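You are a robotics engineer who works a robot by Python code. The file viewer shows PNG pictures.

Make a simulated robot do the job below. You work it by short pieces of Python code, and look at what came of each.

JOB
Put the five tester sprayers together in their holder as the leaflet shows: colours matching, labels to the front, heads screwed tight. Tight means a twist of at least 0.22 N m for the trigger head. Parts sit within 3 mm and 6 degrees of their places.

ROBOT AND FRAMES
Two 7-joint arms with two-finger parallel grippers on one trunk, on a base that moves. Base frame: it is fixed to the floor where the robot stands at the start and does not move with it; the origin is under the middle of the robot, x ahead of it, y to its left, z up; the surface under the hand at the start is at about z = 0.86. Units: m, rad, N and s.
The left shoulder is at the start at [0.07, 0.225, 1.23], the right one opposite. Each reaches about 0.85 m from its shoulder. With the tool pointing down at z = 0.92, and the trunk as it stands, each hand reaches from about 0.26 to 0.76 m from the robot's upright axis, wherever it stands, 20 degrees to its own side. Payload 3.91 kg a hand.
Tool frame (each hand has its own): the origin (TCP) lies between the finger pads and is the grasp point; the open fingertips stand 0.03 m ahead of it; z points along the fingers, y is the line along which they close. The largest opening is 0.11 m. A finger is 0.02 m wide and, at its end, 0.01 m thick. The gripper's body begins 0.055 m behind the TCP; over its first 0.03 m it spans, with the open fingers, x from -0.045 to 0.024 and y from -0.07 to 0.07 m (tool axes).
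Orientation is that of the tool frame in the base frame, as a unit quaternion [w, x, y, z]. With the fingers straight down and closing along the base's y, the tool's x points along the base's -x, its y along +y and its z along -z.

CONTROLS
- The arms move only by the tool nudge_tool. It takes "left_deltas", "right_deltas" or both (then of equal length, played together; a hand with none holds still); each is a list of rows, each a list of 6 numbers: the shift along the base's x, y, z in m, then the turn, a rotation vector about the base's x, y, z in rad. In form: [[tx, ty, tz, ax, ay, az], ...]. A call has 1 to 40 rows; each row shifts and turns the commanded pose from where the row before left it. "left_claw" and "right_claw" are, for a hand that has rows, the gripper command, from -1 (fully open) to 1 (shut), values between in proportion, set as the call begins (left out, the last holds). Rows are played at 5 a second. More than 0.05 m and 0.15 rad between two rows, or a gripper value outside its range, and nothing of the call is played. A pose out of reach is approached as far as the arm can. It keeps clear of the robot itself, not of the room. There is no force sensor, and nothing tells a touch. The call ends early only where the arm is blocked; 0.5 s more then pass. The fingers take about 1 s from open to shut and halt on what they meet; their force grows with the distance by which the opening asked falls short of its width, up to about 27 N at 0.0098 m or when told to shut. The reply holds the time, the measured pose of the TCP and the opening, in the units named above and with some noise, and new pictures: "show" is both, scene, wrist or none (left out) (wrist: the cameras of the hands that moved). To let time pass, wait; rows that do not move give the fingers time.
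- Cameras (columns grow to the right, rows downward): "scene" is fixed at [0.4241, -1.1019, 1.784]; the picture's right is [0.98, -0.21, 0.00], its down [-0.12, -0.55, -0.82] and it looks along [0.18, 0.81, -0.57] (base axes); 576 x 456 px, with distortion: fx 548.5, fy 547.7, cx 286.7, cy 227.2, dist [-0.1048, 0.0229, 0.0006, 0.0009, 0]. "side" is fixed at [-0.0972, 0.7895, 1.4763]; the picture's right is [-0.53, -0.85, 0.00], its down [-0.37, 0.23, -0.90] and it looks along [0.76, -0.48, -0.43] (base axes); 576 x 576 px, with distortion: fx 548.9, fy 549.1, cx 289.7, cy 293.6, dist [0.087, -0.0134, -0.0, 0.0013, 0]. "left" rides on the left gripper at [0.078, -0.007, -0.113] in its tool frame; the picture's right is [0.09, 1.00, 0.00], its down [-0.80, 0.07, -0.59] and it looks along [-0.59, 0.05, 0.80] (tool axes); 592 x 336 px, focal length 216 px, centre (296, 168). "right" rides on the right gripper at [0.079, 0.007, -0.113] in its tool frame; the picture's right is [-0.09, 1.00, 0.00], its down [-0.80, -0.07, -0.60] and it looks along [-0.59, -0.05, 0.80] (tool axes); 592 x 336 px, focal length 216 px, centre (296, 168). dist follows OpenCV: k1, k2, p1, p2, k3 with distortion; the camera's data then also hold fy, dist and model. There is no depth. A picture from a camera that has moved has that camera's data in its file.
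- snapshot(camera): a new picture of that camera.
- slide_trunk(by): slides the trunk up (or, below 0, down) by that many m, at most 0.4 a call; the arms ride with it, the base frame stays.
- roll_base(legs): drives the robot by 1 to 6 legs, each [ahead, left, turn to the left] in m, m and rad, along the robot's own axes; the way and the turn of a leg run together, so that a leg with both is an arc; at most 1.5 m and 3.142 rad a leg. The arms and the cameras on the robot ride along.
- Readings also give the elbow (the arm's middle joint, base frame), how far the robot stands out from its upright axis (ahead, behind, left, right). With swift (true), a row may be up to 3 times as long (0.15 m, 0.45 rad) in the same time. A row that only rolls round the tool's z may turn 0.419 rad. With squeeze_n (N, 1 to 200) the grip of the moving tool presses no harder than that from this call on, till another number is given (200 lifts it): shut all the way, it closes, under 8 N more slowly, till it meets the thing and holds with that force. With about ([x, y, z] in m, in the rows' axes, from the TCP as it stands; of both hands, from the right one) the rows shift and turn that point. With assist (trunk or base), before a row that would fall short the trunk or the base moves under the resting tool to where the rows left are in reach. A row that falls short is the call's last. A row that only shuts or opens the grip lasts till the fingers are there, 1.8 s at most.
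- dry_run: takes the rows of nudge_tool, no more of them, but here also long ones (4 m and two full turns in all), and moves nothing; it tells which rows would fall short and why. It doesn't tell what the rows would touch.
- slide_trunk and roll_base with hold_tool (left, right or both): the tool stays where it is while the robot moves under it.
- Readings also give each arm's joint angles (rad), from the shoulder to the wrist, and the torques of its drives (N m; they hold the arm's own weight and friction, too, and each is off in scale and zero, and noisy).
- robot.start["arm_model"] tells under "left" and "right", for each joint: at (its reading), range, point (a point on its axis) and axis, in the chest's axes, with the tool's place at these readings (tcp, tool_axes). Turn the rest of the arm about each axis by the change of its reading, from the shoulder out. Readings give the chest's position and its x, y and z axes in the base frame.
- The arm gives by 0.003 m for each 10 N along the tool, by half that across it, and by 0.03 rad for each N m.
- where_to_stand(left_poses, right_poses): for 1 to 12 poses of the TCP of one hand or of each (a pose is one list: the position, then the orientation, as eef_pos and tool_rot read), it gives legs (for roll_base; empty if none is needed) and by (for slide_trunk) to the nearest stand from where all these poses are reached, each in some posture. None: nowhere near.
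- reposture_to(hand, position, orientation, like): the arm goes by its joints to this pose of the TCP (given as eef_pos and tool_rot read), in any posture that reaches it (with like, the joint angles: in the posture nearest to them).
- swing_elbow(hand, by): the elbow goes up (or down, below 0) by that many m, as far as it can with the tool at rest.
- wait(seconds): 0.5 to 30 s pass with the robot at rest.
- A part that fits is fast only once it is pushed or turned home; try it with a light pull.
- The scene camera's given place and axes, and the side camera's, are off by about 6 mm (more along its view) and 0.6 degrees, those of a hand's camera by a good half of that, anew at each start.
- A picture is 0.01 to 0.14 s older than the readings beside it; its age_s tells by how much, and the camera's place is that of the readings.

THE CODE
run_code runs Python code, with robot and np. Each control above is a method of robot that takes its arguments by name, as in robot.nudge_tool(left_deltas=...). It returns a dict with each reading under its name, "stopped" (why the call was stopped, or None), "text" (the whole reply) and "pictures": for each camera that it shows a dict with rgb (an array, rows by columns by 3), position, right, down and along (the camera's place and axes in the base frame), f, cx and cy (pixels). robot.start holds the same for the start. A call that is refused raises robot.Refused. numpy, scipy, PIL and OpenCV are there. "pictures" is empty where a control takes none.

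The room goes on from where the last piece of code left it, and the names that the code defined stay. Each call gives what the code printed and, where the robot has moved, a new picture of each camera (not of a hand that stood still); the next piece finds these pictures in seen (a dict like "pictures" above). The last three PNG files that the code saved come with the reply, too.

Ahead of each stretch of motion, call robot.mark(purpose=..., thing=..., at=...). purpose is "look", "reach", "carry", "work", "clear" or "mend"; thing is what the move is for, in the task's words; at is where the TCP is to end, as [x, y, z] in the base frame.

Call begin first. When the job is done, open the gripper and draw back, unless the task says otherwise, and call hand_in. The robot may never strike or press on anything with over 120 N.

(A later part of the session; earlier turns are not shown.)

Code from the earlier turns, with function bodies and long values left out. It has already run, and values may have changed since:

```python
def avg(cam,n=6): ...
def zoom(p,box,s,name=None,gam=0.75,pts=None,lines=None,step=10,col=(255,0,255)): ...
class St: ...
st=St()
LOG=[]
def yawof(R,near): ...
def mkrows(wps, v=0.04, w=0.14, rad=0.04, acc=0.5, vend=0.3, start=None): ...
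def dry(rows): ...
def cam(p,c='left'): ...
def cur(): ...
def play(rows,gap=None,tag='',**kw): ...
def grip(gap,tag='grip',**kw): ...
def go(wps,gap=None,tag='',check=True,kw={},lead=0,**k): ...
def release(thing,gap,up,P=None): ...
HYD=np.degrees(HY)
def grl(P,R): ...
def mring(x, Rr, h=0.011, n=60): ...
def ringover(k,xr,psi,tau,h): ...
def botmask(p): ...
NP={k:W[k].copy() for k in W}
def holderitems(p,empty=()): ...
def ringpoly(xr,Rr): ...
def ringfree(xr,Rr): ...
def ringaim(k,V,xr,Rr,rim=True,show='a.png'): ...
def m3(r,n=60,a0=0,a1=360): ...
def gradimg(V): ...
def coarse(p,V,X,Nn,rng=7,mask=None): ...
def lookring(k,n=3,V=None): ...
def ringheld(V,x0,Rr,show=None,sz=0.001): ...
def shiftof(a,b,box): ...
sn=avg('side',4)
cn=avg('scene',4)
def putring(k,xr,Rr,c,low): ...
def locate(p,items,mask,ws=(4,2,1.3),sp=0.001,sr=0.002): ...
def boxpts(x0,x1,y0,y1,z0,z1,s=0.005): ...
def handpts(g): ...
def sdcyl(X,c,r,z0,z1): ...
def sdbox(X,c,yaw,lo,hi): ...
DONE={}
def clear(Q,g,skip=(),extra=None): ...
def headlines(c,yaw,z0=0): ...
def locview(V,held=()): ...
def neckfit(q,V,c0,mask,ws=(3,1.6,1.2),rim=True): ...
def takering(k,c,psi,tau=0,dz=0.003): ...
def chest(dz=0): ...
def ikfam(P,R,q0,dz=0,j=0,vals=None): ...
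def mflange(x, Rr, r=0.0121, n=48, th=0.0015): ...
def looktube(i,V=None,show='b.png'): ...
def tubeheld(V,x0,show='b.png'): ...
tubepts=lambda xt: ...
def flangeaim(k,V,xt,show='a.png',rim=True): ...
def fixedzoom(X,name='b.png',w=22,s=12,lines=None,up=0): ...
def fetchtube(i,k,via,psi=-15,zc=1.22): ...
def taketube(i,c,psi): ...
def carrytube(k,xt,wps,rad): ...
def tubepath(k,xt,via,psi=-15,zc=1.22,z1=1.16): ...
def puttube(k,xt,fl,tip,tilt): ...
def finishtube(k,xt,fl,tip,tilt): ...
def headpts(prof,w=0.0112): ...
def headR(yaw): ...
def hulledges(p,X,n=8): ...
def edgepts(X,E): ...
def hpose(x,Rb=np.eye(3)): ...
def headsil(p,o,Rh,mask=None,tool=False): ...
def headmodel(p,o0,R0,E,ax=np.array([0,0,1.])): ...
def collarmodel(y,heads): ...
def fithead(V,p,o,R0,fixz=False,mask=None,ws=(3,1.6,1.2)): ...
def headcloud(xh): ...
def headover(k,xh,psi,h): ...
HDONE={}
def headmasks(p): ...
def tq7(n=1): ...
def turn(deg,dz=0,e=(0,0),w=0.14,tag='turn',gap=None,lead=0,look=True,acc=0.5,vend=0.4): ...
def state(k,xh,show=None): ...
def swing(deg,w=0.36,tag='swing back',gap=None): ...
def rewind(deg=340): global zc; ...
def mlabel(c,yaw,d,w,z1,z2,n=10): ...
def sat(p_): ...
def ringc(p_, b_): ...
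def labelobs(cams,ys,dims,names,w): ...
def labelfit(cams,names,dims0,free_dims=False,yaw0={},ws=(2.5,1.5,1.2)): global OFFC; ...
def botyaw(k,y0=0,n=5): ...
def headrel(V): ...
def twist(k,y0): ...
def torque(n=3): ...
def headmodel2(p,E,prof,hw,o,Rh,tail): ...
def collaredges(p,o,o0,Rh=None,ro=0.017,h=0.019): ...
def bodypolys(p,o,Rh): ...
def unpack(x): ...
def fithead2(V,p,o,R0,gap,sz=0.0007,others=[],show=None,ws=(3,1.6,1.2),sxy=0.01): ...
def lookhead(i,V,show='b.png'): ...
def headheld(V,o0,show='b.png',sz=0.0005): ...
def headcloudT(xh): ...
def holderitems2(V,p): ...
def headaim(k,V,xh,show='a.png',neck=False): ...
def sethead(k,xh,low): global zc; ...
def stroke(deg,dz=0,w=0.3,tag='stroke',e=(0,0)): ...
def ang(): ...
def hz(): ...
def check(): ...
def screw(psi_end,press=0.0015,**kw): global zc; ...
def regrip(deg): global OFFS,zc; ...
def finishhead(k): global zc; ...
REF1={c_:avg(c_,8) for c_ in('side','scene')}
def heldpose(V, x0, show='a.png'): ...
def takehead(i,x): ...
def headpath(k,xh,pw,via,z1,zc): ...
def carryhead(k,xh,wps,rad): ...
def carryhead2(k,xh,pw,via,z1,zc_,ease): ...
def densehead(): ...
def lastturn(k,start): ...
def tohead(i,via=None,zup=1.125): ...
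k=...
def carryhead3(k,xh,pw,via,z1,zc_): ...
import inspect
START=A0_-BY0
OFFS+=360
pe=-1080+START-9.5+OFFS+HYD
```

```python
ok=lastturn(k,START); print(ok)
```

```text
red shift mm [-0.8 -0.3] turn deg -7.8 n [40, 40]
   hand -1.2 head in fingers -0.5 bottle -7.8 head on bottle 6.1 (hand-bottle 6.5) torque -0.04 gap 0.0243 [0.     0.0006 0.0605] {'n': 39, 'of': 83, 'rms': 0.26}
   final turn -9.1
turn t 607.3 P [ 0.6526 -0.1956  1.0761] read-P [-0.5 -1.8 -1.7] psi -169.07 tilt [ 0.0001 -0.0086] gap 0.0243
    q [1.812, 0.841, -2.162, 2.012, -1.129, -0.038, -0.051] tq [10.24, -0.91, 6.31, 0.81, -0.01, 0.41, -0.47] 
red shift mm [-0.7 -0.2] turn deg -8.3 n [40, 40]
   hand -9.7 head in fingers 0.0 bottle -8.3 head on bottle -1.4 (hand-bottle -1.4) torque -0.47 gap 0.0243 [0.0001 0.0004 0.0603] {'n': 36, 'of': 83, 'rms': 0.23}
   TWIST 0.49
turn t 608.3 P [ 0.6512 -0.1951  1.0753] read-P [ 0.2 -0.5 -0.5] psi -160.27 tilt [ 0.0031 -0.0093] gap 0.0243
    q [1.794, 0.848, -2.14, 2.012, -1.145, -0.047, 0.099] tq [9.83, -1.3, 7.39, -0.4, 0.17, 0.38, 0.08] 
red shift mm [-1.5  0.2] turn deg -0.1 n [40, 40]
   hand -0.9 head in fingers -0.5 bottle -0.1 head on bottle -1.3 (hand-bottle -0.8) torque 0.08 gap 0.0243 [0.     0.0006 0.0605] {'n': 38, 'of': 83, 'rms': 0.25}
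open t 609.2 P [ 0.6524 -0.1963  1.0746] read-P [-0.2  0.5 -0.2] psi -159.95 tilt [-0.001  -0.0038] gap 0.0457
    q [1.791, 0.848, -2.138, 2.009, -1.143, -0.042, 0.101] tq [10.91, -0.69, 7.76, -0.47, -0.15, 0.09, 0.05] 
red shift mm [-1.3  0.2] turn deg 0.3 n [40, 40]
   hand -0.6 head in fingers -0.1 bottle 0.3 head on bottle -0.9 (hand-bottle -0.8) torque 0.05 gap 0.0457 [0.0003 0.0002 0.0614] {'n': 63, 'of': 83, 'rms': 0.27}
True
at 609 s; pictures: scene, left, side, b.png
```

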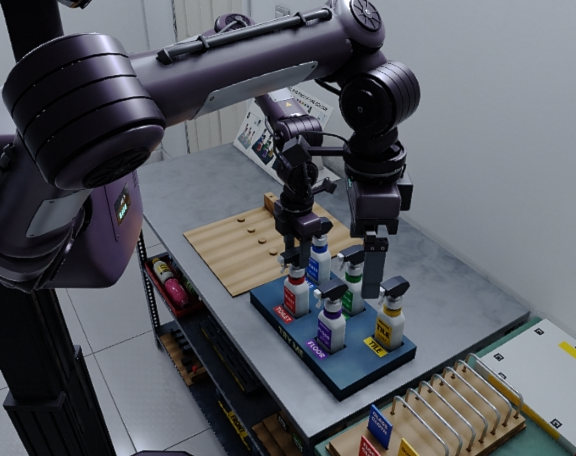

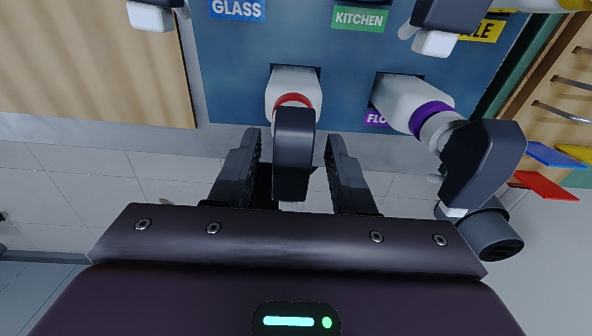

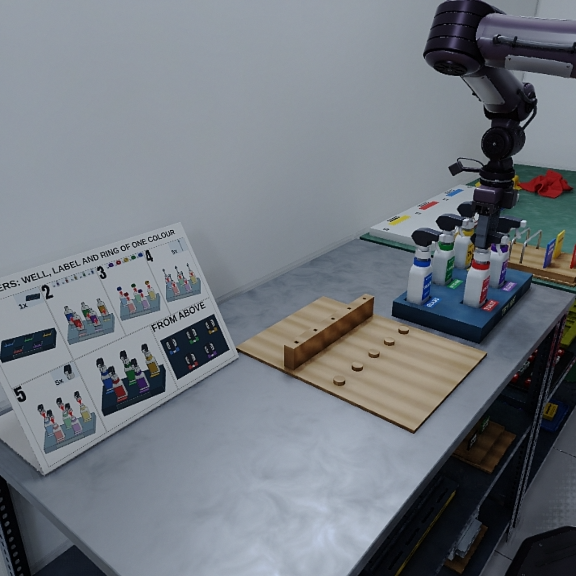

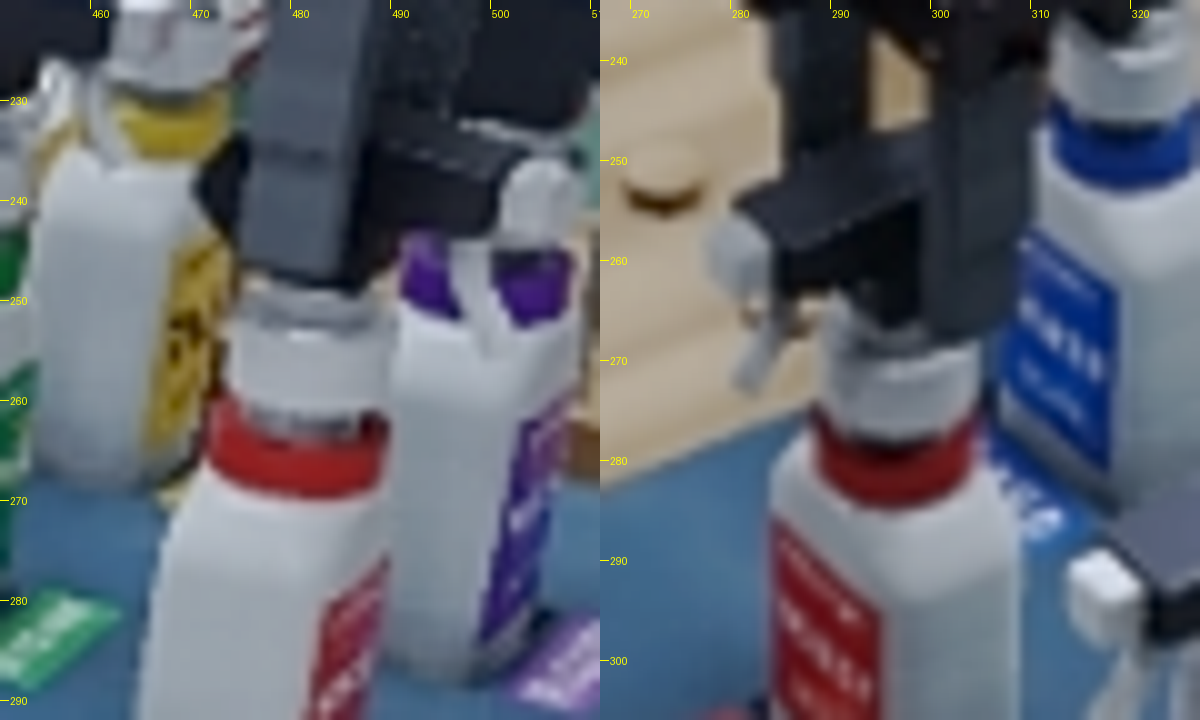

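```python
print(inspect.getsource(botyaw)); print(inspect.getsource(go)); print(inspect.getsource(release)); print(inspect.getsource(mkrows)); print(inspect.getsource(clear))
for b in ('blue','green','yellow','red','purple'):
    print(b,botyaw(b,0))
print(HDONE,DONE,NP)
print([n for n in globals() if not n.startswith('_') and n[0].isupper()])
```

```text
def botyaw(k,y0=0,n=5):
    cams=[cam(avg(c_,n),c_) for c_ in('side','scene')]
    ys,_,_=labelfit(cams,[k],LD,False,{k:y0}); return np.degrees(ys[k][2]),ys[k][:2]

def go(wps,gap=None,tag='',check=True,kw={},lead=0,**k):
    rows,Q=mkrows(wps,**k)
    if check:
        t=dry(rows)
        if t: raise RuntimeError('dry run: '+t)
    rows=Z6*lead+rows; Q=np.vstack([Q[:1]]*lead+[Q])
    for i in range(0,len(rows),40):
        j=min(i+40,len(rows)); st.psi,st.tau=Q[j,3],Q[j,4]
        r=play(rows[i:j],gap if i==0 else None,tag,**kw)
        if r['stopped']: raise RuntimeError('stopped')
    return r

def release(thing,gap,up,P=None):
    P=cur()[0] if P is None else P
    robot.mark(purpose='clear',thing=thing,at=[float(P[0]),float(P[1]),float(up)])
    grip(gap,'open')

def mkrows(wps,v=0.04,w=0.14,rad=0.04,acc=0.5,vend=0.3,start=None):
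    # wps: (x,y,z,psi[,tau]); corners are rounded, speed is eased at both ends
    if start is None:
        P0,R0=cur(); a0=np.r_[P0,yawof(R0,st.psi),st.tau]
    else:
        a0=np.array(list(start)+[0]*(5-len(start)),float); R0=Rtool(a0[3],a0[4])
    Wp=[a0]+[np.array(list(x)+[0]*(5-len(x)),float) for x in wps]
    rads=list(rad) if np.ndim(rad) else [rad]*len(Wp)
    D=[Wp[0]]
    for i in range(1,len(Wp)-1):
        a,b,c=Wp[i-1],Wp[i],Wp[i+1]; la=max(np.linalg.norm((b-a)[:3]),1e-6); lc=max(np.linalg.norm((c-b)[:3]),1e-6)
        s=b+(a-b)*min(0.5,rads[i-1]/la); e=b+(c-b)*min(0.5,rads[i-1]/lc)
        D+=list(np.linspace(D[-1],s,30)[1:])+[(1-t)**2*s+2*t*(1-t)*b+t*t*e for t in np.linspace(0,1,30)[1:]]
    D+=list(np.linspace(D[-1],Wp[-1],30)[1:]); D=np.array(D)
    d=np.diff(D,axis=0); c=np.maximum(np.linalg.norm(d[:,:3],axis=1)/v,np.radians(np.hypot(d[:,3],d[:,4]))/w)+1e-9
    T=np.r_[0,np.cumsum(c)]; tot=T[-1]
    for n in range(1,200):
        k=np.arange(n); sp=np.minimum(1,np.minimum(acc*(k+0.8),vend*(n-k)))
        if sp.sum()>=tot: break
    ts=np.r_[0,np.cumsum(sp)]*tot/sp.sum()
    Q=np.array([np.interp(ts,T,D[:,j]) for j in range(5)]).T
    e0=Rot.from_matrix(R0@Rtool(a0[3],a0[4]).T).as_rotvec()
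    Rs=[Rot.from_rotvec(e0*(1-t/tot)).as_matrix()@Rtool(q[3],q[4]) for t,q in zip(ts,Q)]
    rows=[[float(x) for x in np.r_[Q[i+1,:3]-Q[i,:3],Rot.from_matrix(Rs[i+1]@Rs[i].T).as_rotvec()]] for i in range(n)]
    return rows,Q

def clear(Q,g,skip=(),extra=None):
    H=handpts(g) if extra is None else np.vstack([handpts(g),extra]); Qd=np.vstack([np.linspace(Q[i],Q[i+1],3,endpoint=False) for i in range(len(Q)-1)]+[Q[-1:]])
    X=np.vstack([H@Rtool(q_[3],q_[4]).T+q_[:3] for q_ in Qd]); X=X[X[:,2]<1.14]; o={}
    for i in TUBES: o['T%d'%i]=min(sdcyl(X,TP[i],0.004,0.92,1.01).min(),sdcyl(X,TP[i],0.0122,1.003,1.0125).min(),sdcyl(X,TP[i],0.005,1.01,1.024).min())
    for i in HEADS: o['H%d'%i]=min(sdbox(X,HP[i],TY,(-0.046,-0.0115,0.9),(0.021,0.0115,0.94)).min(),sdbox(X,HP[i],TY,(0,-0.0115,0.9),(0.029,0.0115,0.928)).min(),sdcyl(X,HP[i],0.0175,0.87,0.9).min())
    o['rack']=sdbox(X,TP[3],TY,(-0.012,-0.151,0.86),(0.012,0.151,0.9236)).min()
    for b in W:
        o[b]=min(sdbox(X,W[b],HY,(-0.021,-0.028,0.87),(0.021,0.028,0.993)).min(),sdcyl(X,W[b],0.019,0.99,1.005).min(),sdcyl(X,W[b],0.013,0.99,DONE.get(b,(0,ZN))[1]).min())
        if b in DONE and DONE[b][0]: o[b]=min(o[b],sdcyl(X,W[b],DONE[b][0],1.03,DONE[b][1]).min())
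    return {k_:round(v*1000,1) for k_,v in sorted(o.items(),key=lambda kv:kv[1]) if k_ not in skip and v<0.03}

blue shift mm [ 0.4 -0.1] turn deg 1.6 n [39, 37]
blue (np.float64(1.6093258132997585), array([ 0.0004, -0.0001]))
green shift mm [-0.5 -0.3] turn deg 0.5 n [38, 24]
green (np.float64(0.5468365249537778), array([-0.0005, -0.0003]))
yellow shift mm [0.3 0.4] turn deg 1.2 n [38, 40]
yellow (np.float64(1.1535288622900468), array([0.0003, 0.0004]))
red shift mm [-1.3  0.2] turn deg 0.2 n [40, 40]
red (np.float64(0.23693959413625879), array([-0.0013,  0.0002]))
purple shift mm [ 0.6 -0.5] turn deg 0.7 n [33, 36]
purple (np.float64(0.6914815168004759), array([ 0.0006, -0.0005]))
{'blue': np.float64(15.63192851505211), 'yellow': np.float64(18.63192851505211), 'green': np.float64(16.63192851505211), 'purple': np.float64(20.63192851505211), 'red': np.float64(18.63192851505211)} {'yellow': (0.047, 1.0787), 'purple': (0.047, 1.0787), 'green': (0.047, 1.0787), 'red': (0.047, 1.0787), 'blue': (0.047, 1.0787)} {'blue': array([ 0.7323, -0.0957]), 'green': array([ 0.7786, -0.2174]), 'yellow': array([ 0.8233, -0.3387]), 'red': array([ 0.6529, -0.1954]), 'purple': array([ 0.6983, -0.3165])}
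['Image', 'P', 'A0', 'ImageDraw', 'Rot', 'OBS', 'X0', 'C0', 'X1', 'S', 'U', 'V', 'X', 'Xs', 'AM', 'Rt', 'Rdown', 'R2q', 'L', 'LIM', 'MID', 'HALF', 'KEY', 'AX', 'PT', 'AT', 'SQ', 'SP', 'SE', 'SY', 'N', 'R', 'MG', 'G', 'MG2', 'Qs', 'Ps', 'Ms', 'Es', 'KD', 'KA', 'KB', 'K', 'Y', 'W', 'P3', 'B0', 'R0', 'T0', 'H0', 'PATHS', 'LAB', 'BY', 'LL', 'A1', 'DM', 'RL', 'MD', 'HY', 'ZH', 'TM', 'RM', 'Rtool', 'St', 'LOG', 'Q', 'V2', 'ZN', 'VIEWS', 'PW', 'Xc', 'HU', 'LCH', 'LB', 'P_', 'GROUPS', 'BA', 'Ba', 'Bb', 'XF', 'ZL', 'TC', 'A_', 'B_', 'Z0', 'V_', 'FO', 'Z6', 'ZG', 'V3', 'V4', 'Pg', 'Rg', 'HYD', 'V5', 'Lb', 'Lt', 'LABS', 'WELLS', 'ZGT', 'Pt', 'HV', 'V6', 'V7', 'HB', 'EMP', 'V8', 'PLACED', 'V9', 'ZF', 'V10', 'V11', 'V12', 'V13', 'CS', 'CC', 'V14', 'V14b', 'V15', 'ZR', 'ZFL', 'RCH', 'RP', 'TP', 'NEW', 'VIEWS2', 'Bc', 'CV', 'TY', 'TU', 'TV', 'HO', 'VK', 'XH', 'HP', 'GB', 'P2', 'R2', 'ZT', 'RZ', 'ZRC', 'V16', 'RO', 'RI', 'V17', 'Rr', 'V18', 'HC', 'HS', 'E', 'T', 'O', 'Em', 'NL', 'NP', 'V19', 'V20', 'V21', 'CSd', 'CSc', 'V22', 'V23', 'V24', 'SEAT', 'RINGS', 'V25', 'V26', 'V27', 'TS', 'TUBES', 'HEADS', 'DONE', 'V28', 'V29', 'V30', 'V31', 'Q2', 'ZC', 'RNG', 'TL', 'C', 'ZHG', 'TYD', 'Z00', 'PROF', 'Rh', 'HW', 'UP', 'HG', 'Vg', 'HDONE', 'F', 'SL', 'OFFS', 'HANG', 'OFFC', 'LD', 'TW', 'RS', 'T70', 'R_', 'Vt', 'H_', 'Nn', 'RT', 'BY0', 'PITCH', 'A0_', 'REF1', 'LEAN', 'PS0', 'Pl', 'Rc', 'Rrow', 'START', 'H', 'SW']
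at 609 s; pictures: none, as the robot has not moved
```

```python
P0=cur()[0]
wps=[(P0[0],P0[1],1.165,st.psi),(0.575,-0.165,1.22,st.psi)]
rows,Q=mkrows(wps,v=0.035,rad=0.03)
t=dry(rows); print(t,len(rows),clear(Q,0.11,skip=('red',)))
print(np.round(Q[:,:3],3))
if not t:
    robot.mark(purpose='clear',thing='tester sprayers',at=[0.575,-0.165,1.22])
    r=play(rows,0.11,'draw back')
```

```text
None 8 {'purple': np.float64(11.0)}
[[ 0.652 -0.196  1.075]
 [ 0.652 -0.196  1.087]
 [ 0.652 -0.196  1.114]
 [ 0.652 -0.196  1.145]
 [ 0.64  -0.191  1.172]
 [ 0.617 -0.182  1.19 ]
 [ 0.596 -0.174  1.205]
 [ 0.582 -0.168  1.215]
 [ 0.575 -0.165  1.22 ]]
draw back t 611.3 P [ 0.5764 -0.1642  1.2196] read-P [-0.5 -2.8 -0.8] psi -159.96 tilt [-0.0035 -0.0008] gap 0.1097
    q [2.265, 1.082, -2.103, 2.428, -1.396, 0.269, 0.276] tq [7.85, -3.65, 6.98, -1.74, -0.14, 0.09, 0.06]
at 611 s; pictures: scene, left, side
```

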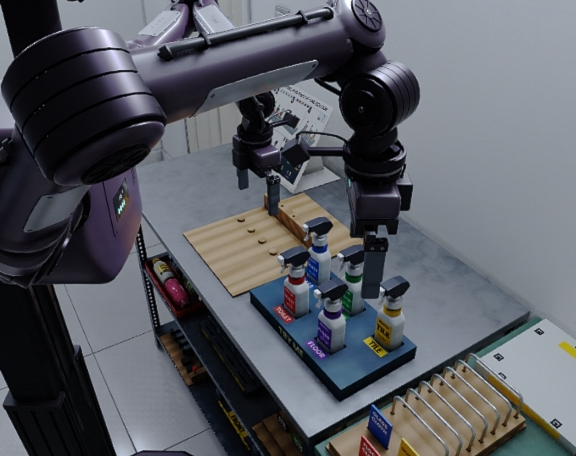

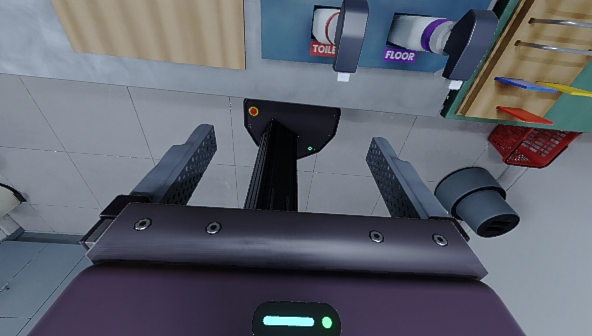

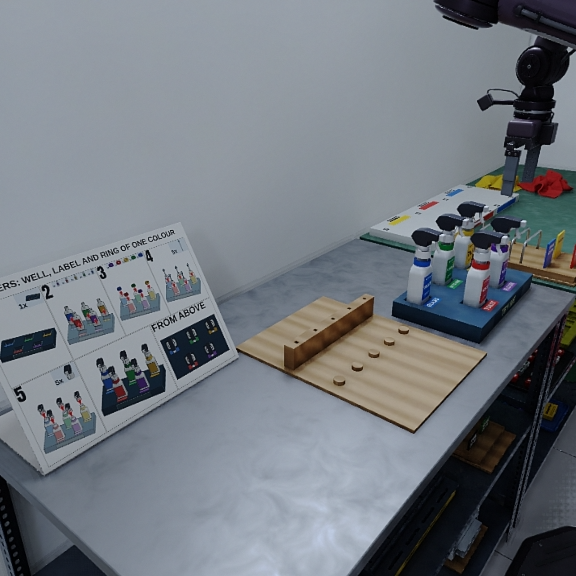

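```python
for b in ('blue','green','yellow','red','purple'):
    botyaw(b,0,n=6)
Sd=avg('side',8); Sc=avg('scene',8)
ps=cam(Sd,'side'); pc=cam(Sc,'scene')
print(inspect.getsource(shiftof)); print(type(REF1), list(REF1.keys()) if isinstance(REF1,dict) else None)
try:
    print('holder',shiftof(cn,Sc,(330,380,352,406)))
    print('tray',shiftof(sn,Sd,(395,405,435,435)))
except Exception as e: print('err',e)
zoom(ps,(385,190,545,350),6,'a.png')
zoom(pc,(240,205,430,405),5,'b.png')
zoom(ps,(0,215,250,480),4,'c.png')
print(st.r['right_finger_gap'],st.r['left_finger_gap'])
```

```text
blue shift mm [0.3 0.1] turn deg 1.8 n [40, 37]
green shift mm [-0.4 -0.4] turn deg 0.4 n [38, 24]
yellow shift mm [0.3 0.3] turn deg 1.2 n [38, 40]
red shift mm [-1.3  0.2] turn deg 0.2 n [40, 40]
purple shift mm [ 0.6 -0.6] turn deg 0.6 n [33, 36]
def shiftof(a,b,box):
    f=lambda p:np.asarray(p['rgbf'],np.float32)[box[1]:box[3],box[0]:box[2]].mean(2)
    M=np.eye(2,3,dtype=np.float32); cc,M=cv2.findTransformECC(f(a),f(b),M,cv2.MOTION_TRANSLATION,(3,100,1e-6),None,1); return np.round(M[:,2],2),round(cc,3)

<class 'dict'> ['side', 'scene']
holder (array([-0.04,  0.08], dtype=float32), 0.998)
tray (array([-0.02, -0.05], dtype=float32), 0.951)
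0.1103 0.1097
at 611 s; pictures: a.png, b.png, c.png
```

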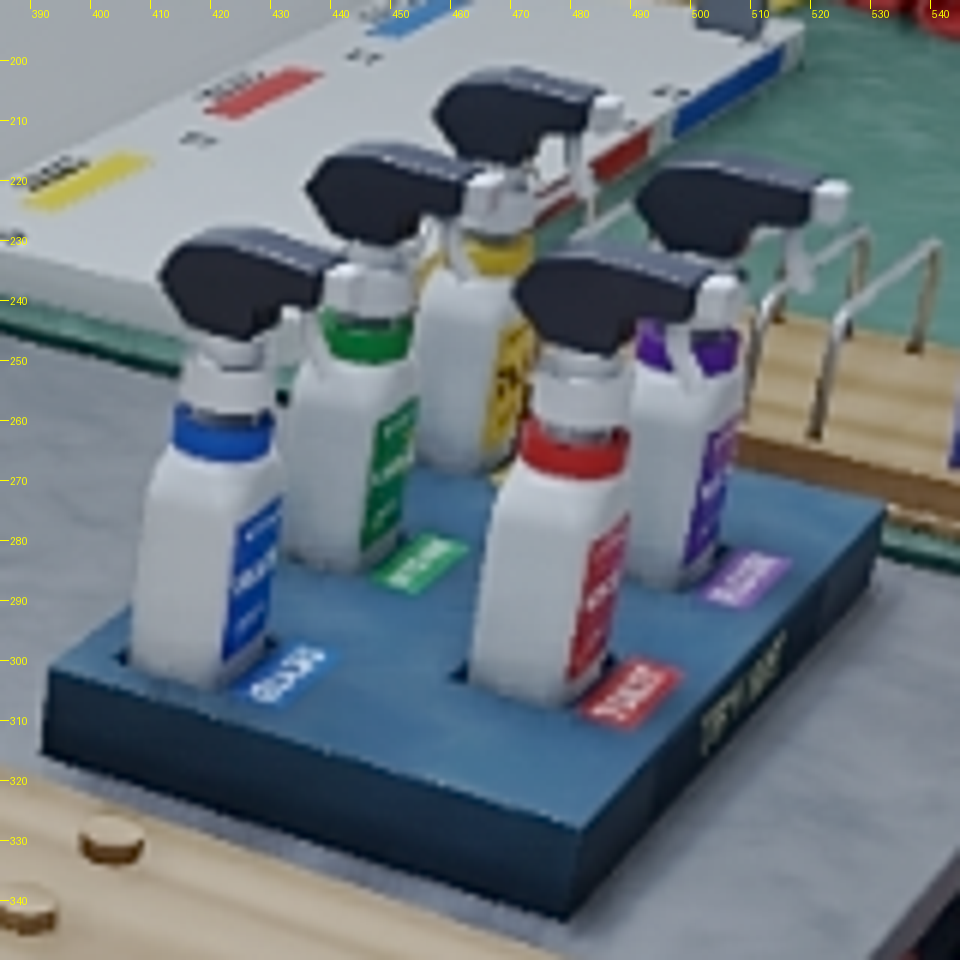

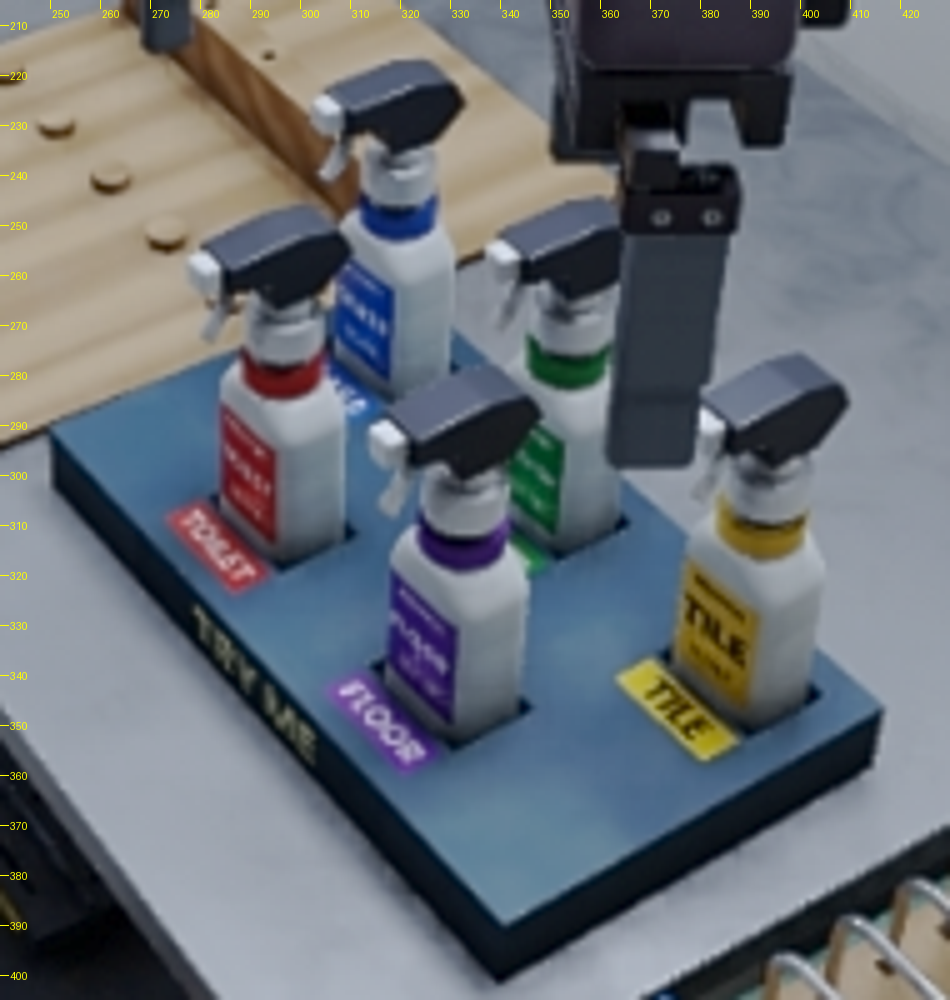

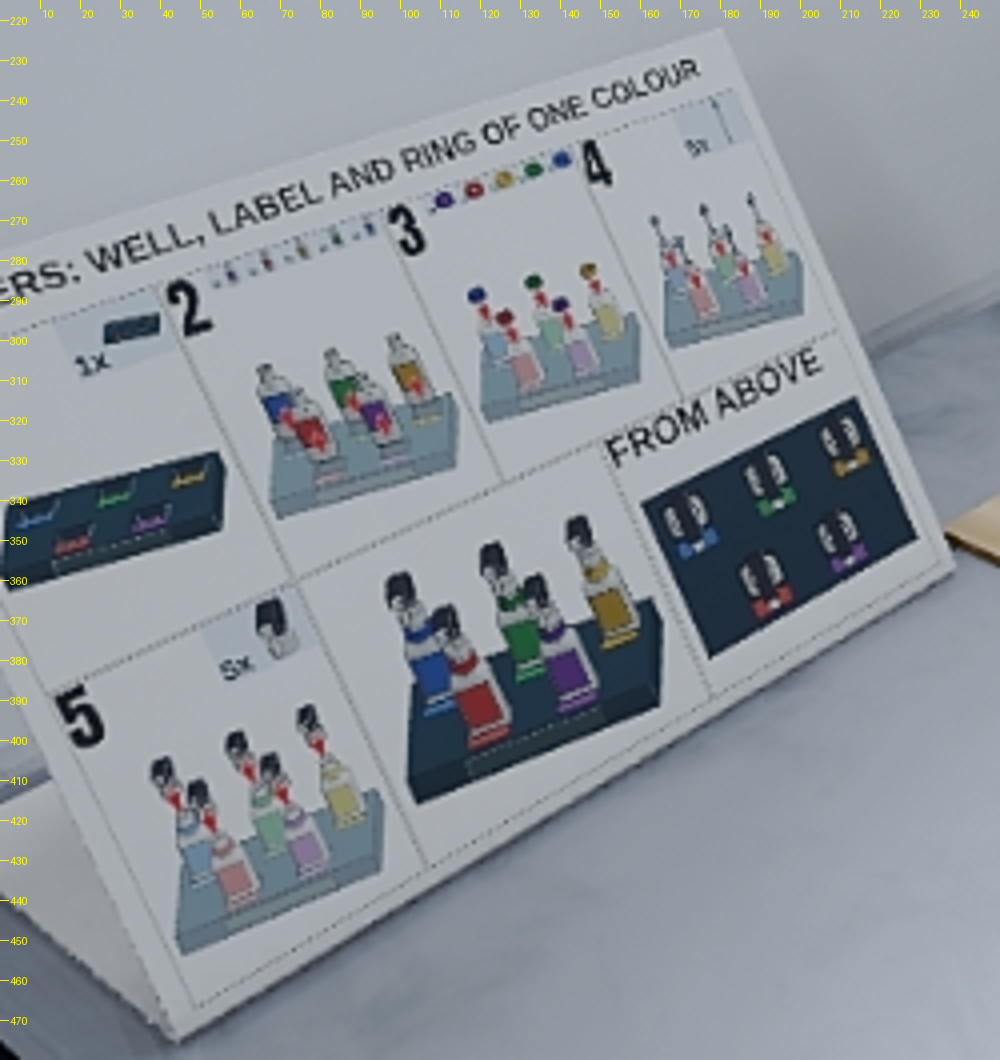

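```python
for r_,P_,R_ in LOG:
    for b in NP:
        if np.linalg.norm(P_[:2]-NP[b])<0.006 and 1.07<P_[2]<1.0785 and r_['time']>330 and r_['left_finger_gap']<0.05:
            print(b,r_['time'],'yaw',round((yawof(R_,0)-HYD+90)%180-90,1),'z',round(P_[2],4),'gap',r_['left_finger_gap'],'q7',r_['left_joint angles'][6],'tq',r_['left_joint torques'])
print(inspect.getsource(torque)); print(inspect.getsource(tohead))
```

```text
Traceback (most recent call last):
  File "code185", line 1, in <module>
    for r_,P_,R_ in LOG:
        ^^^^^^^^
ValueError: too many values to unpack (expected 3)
at 611 s; pictures: none, as the robot has not moved
```

```python
for e_ in LOG:
    if len(e_)!=3 or not isinstance(e_[0],dict): continue
    r_,P_,R_=e_
    for b in NP:
        if np.linalg.norm(P_[:2]-NP[b])<0.006 and 1.07<P_[2]<1.0785 and r_['time']>300 and r_['left_finger_gap']<0.05:
            print(b,r_['time'],'yaw',round((yawof(R_,0)-HYD+90)%180-90,1),'z',round(P_[2],4),'gap',r_['left_finger_gap'],'q7',r_['left_joint angles'][6],'tq',r_['left_joint torques'])
```

```text
blue 316.3 yaw 30.2 z 1.0781 gap 0.0242 q7 0.175 tq [11.3, -0.36, 8.29, -0.63, -0.09, 0.03, 0.02]
blue 318.8 yaw -20.0 z 1.0781 gap 0.0245 q7 -0.679 tq [11.15, -0.71, 8.71, -0.82, 0.06, 0.06, 0.02]
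blue 320.3 yaw -54.8 z 1.0772 gap 0.0245 q7 -1.276 tq [11.61, -1.27, 8.31, -0.44, -0.14, 0.45, -0.08]
blue 322.1 yaw 85.0 z 1.0777 gap 0.0245 q7 -1.962 tq [9.76, -0.52, 7.38, 0.17, -0.18, 0.66, -0.1]
blue 323.8 yaw 44.7 z 1.0766 gap 0.0245 q7 -2.651 tq [11.2, -1.2, 7.62, 0.04, -0.13, 0.6, -0.06]
blue 324.9 yaw 27.2 z 1.077 gap 0.0245 q7 -2.944 tq [10.63, -2.0, 6.86, -0.18, -0.35, 0.66, -0.03]
blue 331.6 yaw 7.2 z 1.0785 gap 0.0242 q7 2.871 tq [10.78, 0.9, 8.29, 0.14, 0.06, 0.16, 0.02]
blue 334.4 yaw -47.8 z 1.0778 gap 0.0242 q7 1.916 tq [9.39, 0.96, 7.09, -0.12, 0.17, 0.09, -0.05]
blue 336.2 yaw -87.9 z 1.0782 gap 0.0242 q7 1.239 tq [9.63, -0.72, 7.55, 0.66, 0.17, 0.62, 0.07]
blue 337.9 yaw 52.2 z 1.0777 gap 0.0242 q7 0.55 tq [9.86, -0.2, 7.26, 0.12, 0.27, 0.76, -0.02]
blue 339.4 yaw 17.2 z 1.0771 gap 0.0242 q7 -0.059 tq [9.48, -0.06, 6.82, 0.48, -0.03, 0.76, -0.06]
blue 340.4 yaw -2.6 z 1.0761 gap 0.0242 q7 -0.387 tq [9.54, -0.3, 6.35, 0.34, -0.13, 0.64, -0.02]
blue 341.6 yaw -32.7 z 1.0762 gap 0.0242 q7 -0.913 tq [9.73, 0.21, 5.97, -0.14, -0.41, 0.45, -0.03]
blue 343.3 yaw -72.9 z 1.0761 gap 0.0242 q7 -1.588 tq [10.08, -0.38, 6.32, -0.02, -0.65, 0.27, 0.0]
blue 345.1 yaw 67.2 z 1.0763 gap 0.0242 q7 -2.272 tq [9.77, -1.76, 6.76, -0.31, -0.45, 0.12, -0.02]
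blue 346.6 yaw 28.9 z 1.076 gap 0.0242 q7 -2.918 tq [10.89, -2.28, 7.5, -0.94, 0.01, 0.25, -0.04]
blue 353.1 yaw 9.2 z 1.0769 gap 0.0243 q7 2.904 tq [11.08, 1.31, 8.54, 0.36, -0.03, 0.08, 0.05]
blue 354.4 yaw -15.7 z 1.0757 gap 0.0245 q7 2.471 tq [10.2, 0.97, 7.16, 0.5, -0.21, 0.35, 0.0]
blue 355.9 yaw -51.0 z 1.0763 gap 0.0245 q7 1.857 tq [9.76, 1.11, 6.75, 0.3, -0.03, 0.3, -0.08]
blue 357.5 yaw 89.1 z 1.0755 gap 0.0245 q7 1.183 tq [10.58, 0.45, 7.47, 0.42, 0.04, 0.3, -0.07]
blue 359.2 yaw 49.2 z 1.0752 gap 0.0245 q7 0.497 tq [11.39, 0.24, 8.19, 0.26, -0.06, 0.16, -0.01]
blue 360.6 yaw 19.2 z 1.0741 gap 0.0245 q7 -0.019 tq [9.18, -0.85, 7.25, 0.27, -0.05, 0.55, -0.04]
blue 361.7 yaw -1.1 z 1.0762 gap 0.0245 q7 -0.36 tq [9.46, -0.44, 6.04, 0.51, -0.38, 0.76, -0.06]
blue 362.9 yaw -28.9 z 1.0753 gap 0.0249 q7 -0.845 tq [9.96, -0.25, 6.54, 0.44, -0.58, 0.27, -1.13]
blue 364.1 yaw -19.3 z 1.0759 gap 0.0244 q7 -0.677 tq [9.31, -1.0, 7.24, -0.34, 0.02, 0.24, 0.13]
blue 365.5 yaw -6.4 z 1.0751 gap 0.0246 q7 -0.463 tq [9.41, -0.13, 7.71, -0.42, -0.13, 0.65, 0.79]
blue 366.4 yaw -1.9 z 1.0743 gap 0.0246 q7 -0.386 tq [9.3, 0.32, 7.06, 0.27, -0.46, 0.69, 0.51]
blue 367.3 yaw 2.1 z 1.076 gap 0.0246 q7 -0.318 tq [9.95, -0.09, 7.57, -0.31, -0.33, 0.2, 0.37]
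blue 368.3 yaw 6.5 z 1.075 gap 0.0246 q7 -0.234 tq [9.47, 0.39, 7.48, -0.09, -0.3, 0.19, 0.15]
blue 370.0 yaw -13.1 z 1.0748 gap 0.0246 q7 -0.572 tq [10.27, -0.27, 6.91, -0.3, -0.26, 0.47, -0.25]
blue 370.5 yaw -14.2 z 1.0749 gap 0.0246 q7 -0.593 tq [10.13, -0.21, 6.75, 0.24, -0.23, 0.28, -0.36]
blue 373.3 yaw -4.4 z 1.0746 gap 0.0246 q7 -0.424 tq [11.04, -0.17, 9.09, -0.07, 0.08, -0.17, 0.07]
blue 374.0 yaw -4.4 z 1.0752 gap 0.0453 q7 -0.428 tq [11.55, 0.26, 8.48, -0.3, -0.02, -0.07, 0.03]
yellow 410.6 yaw 4.5 z 1.0775 gap 0.0244 q7 2.92 tq [15.41, 0.55, 5.49, -1.38, -0.33, -0.15, 0.0]
yellow 415.5 yaw 19.2 z 1.076 gap 0.0244 q7 -2.773 tq [14.8, 0.13, 4.43, -2.26, -0.37, 0.35, 0.04]
yellow 423.0 yaw 4.5 z 1.0764 gap 0.0247 q7 2.897 tq [16.5, 0.86, 6.24, -0.82, -0.3, -0.15, -0.03]
yellow 426.0 yaw 13.8 z 1.0741 gap 0.0246 q7 0.143 tq [14.78, 1.38, 4.06, -2.44, -0.58, -0.21, 0.05]
yellow 427.5 yaw -7.3 z 1.0745 gap 0.0246 q7 -0.209 tq [15.28, 0.54, 4.79, -2.36, -0.33, -0.14, -0.24]
yellow 428.2 yaw -10.5 z 1.0745 gap 0.0246 q7 -0.26 tq [15.7, 0.54, 4.71, -2.47, -0.18, -0.12, -0.44]
yellow 429.7 yaw -0.7 z 1.0739 gap 0.0246 q7 -0.113 tq [15.98, 0.86, 6.14, -2.57, -0.09, 0.15, 0.01]
yellow 430.4 yaw -0.7 z 1.0741 gap 0.0456 q7 -0.115 tq [16.7, -0.24, 5.62, -2.77, -0.09, 0.08, -0.05]
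green 464.6 yaw 21.5 z 1.078 gap 0.0245 q7 -2.822 tq [13.33, 0.09, 5.98, -2.34, 0.02, -0.23, -0.03]
green 476.5 yaw 21.0 z 1.0766 gap 0.0244 q7 -2.805 tq [13.95, -0.21, 6.54, -1.49, -0.01, 0.2, -0.04]
green 483.6 yaw 1.1 z 1.0768 gap 0.0243 q7 2.925 tq [13.48, 0.54, 7.97, -0.1, -0.14, 0.16, 0.07]
green 486.9 yaw -4.0 z 1.0755 gap 0.0243 q7 -0.166 tq [13.75, -0.18, 6.92, -1.37, 0.06, -0.32, -0.13]
green 488.0 yaw -10.5 z 1.0757 gap 0.0243 q7 -0.274 tq [14.05, -0.1, 7.18, -1.75, 0.12, -0.35, -0.28]
green 489.1 yaw -13.2 z 1.0754 gap 0.0243 q7 -0.347 tq [13.64, -0.79, 7.4, -1.56, 0.09, -0.22, -0.52]
green 490.3 yaw -4.1 z 1.0757 gap 0.0243 q7 -0.197 tq [13.78, -0.7, 7.84, -1.67, -0.21, 0.22, 0.06]
green 491.0 yaw -4.0 z 1.0754 gap 0.0455 q7 -0.197 tq [14.58, -0.03, 7.96, -1.43, -0.04, 0.06, -0.02]
purple 523.2 yaw -0.7 z 1.0753 gap 0.0244 q7 -2.824 tq [13.04, 0.31, 5.39, -1.92, -0.25, -0.14, -0.03]
purple 530.8 yaw -20.4 z 1.077 gap 0.0247 q7 2.93 tq [13.47, 0.93, 8.45, -0.58, -0.27, -0.07, -0.02]
purple 536.0 yaw -1.2 z 1.0746 gap 0.0243 q7 -2.826 tq [12.93, 0.46, 5.56, -1.85, -0.1, -0.23, -0.04]
purple 542.7 yaw -21.0 z 1.0738 gap 0.0246 q7 2.916 tq [13.66, 0.93, 8.24, -0.78, -0.26, -0.07, 0.02]
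purple 545.6 yaw -0.9 z 1.0731 gap 0.0242 q7 0.281 tq [12.41, 0.16, 5.63, -1.26, -0.26, 0.04, -0.11]
purple 546.7 yaw -9.8 z 1.0733 gap 0.0242 q7 0.112 tq [12.69, 0.01, 5.54, -1.86, -0.08, -0.21, -0.45]
purple 548.0 yaw -0.2 z 1.0729 gap 0.0242 q7 0.264 tq [12.44, 0.84, 6.8, -1.35, -0.52, -0.07, 0.11]
purple 548.7 yaw -0.3 z 1.071 gap 0.0455 q7 0.264 tq [13.85, -0.02, 7.93, -1.22, -0.14, -0.09, 0.09]
red 596.4 yaw 4.0 z 1.0763 gap 0.0248 q7 -2.929 tq [9.8, -1.02, 6.38, -0.28, -0.03, 0.1, -0.01]
red 603.2 yaw -17.8 z 1.0764 gap 0.0243 q7 2.885 tq [10.93, -0.01, 8.28, 0.53, -0.05, 0.0, -0.01]
red 606.1 yaw -1.2 z 1.0745 gap 0.0243 q7 0.091 tq [9.32, -1.25, 6.15, 0.13, 0.08, 0.51, -0.04]
red 607.3 yaw -9.7 z 1.0761 gap 0.0243 q7 -0.051 tq [10.24, -0.91, 6.31, 0.81, -0.01, 0.41, -0.47]
red 608.3 yaw -0.9 z 1.0753 gap 0.0243 q7 0.099 tq [9.83, -1.3, 7.39, -0.4, 0.17, 0.38, 0.08]
red 609.2 yaw -0.6 z 1.0746 gap 0.0457 q7 0.101 tq [10.91, -0.69, 7.76, -0.47, -0.15, 0.09, 0.05]
at 611 s; pictures: none, as the robot has not moved
```

Request:
hand_in()

```text
Handed in.
```

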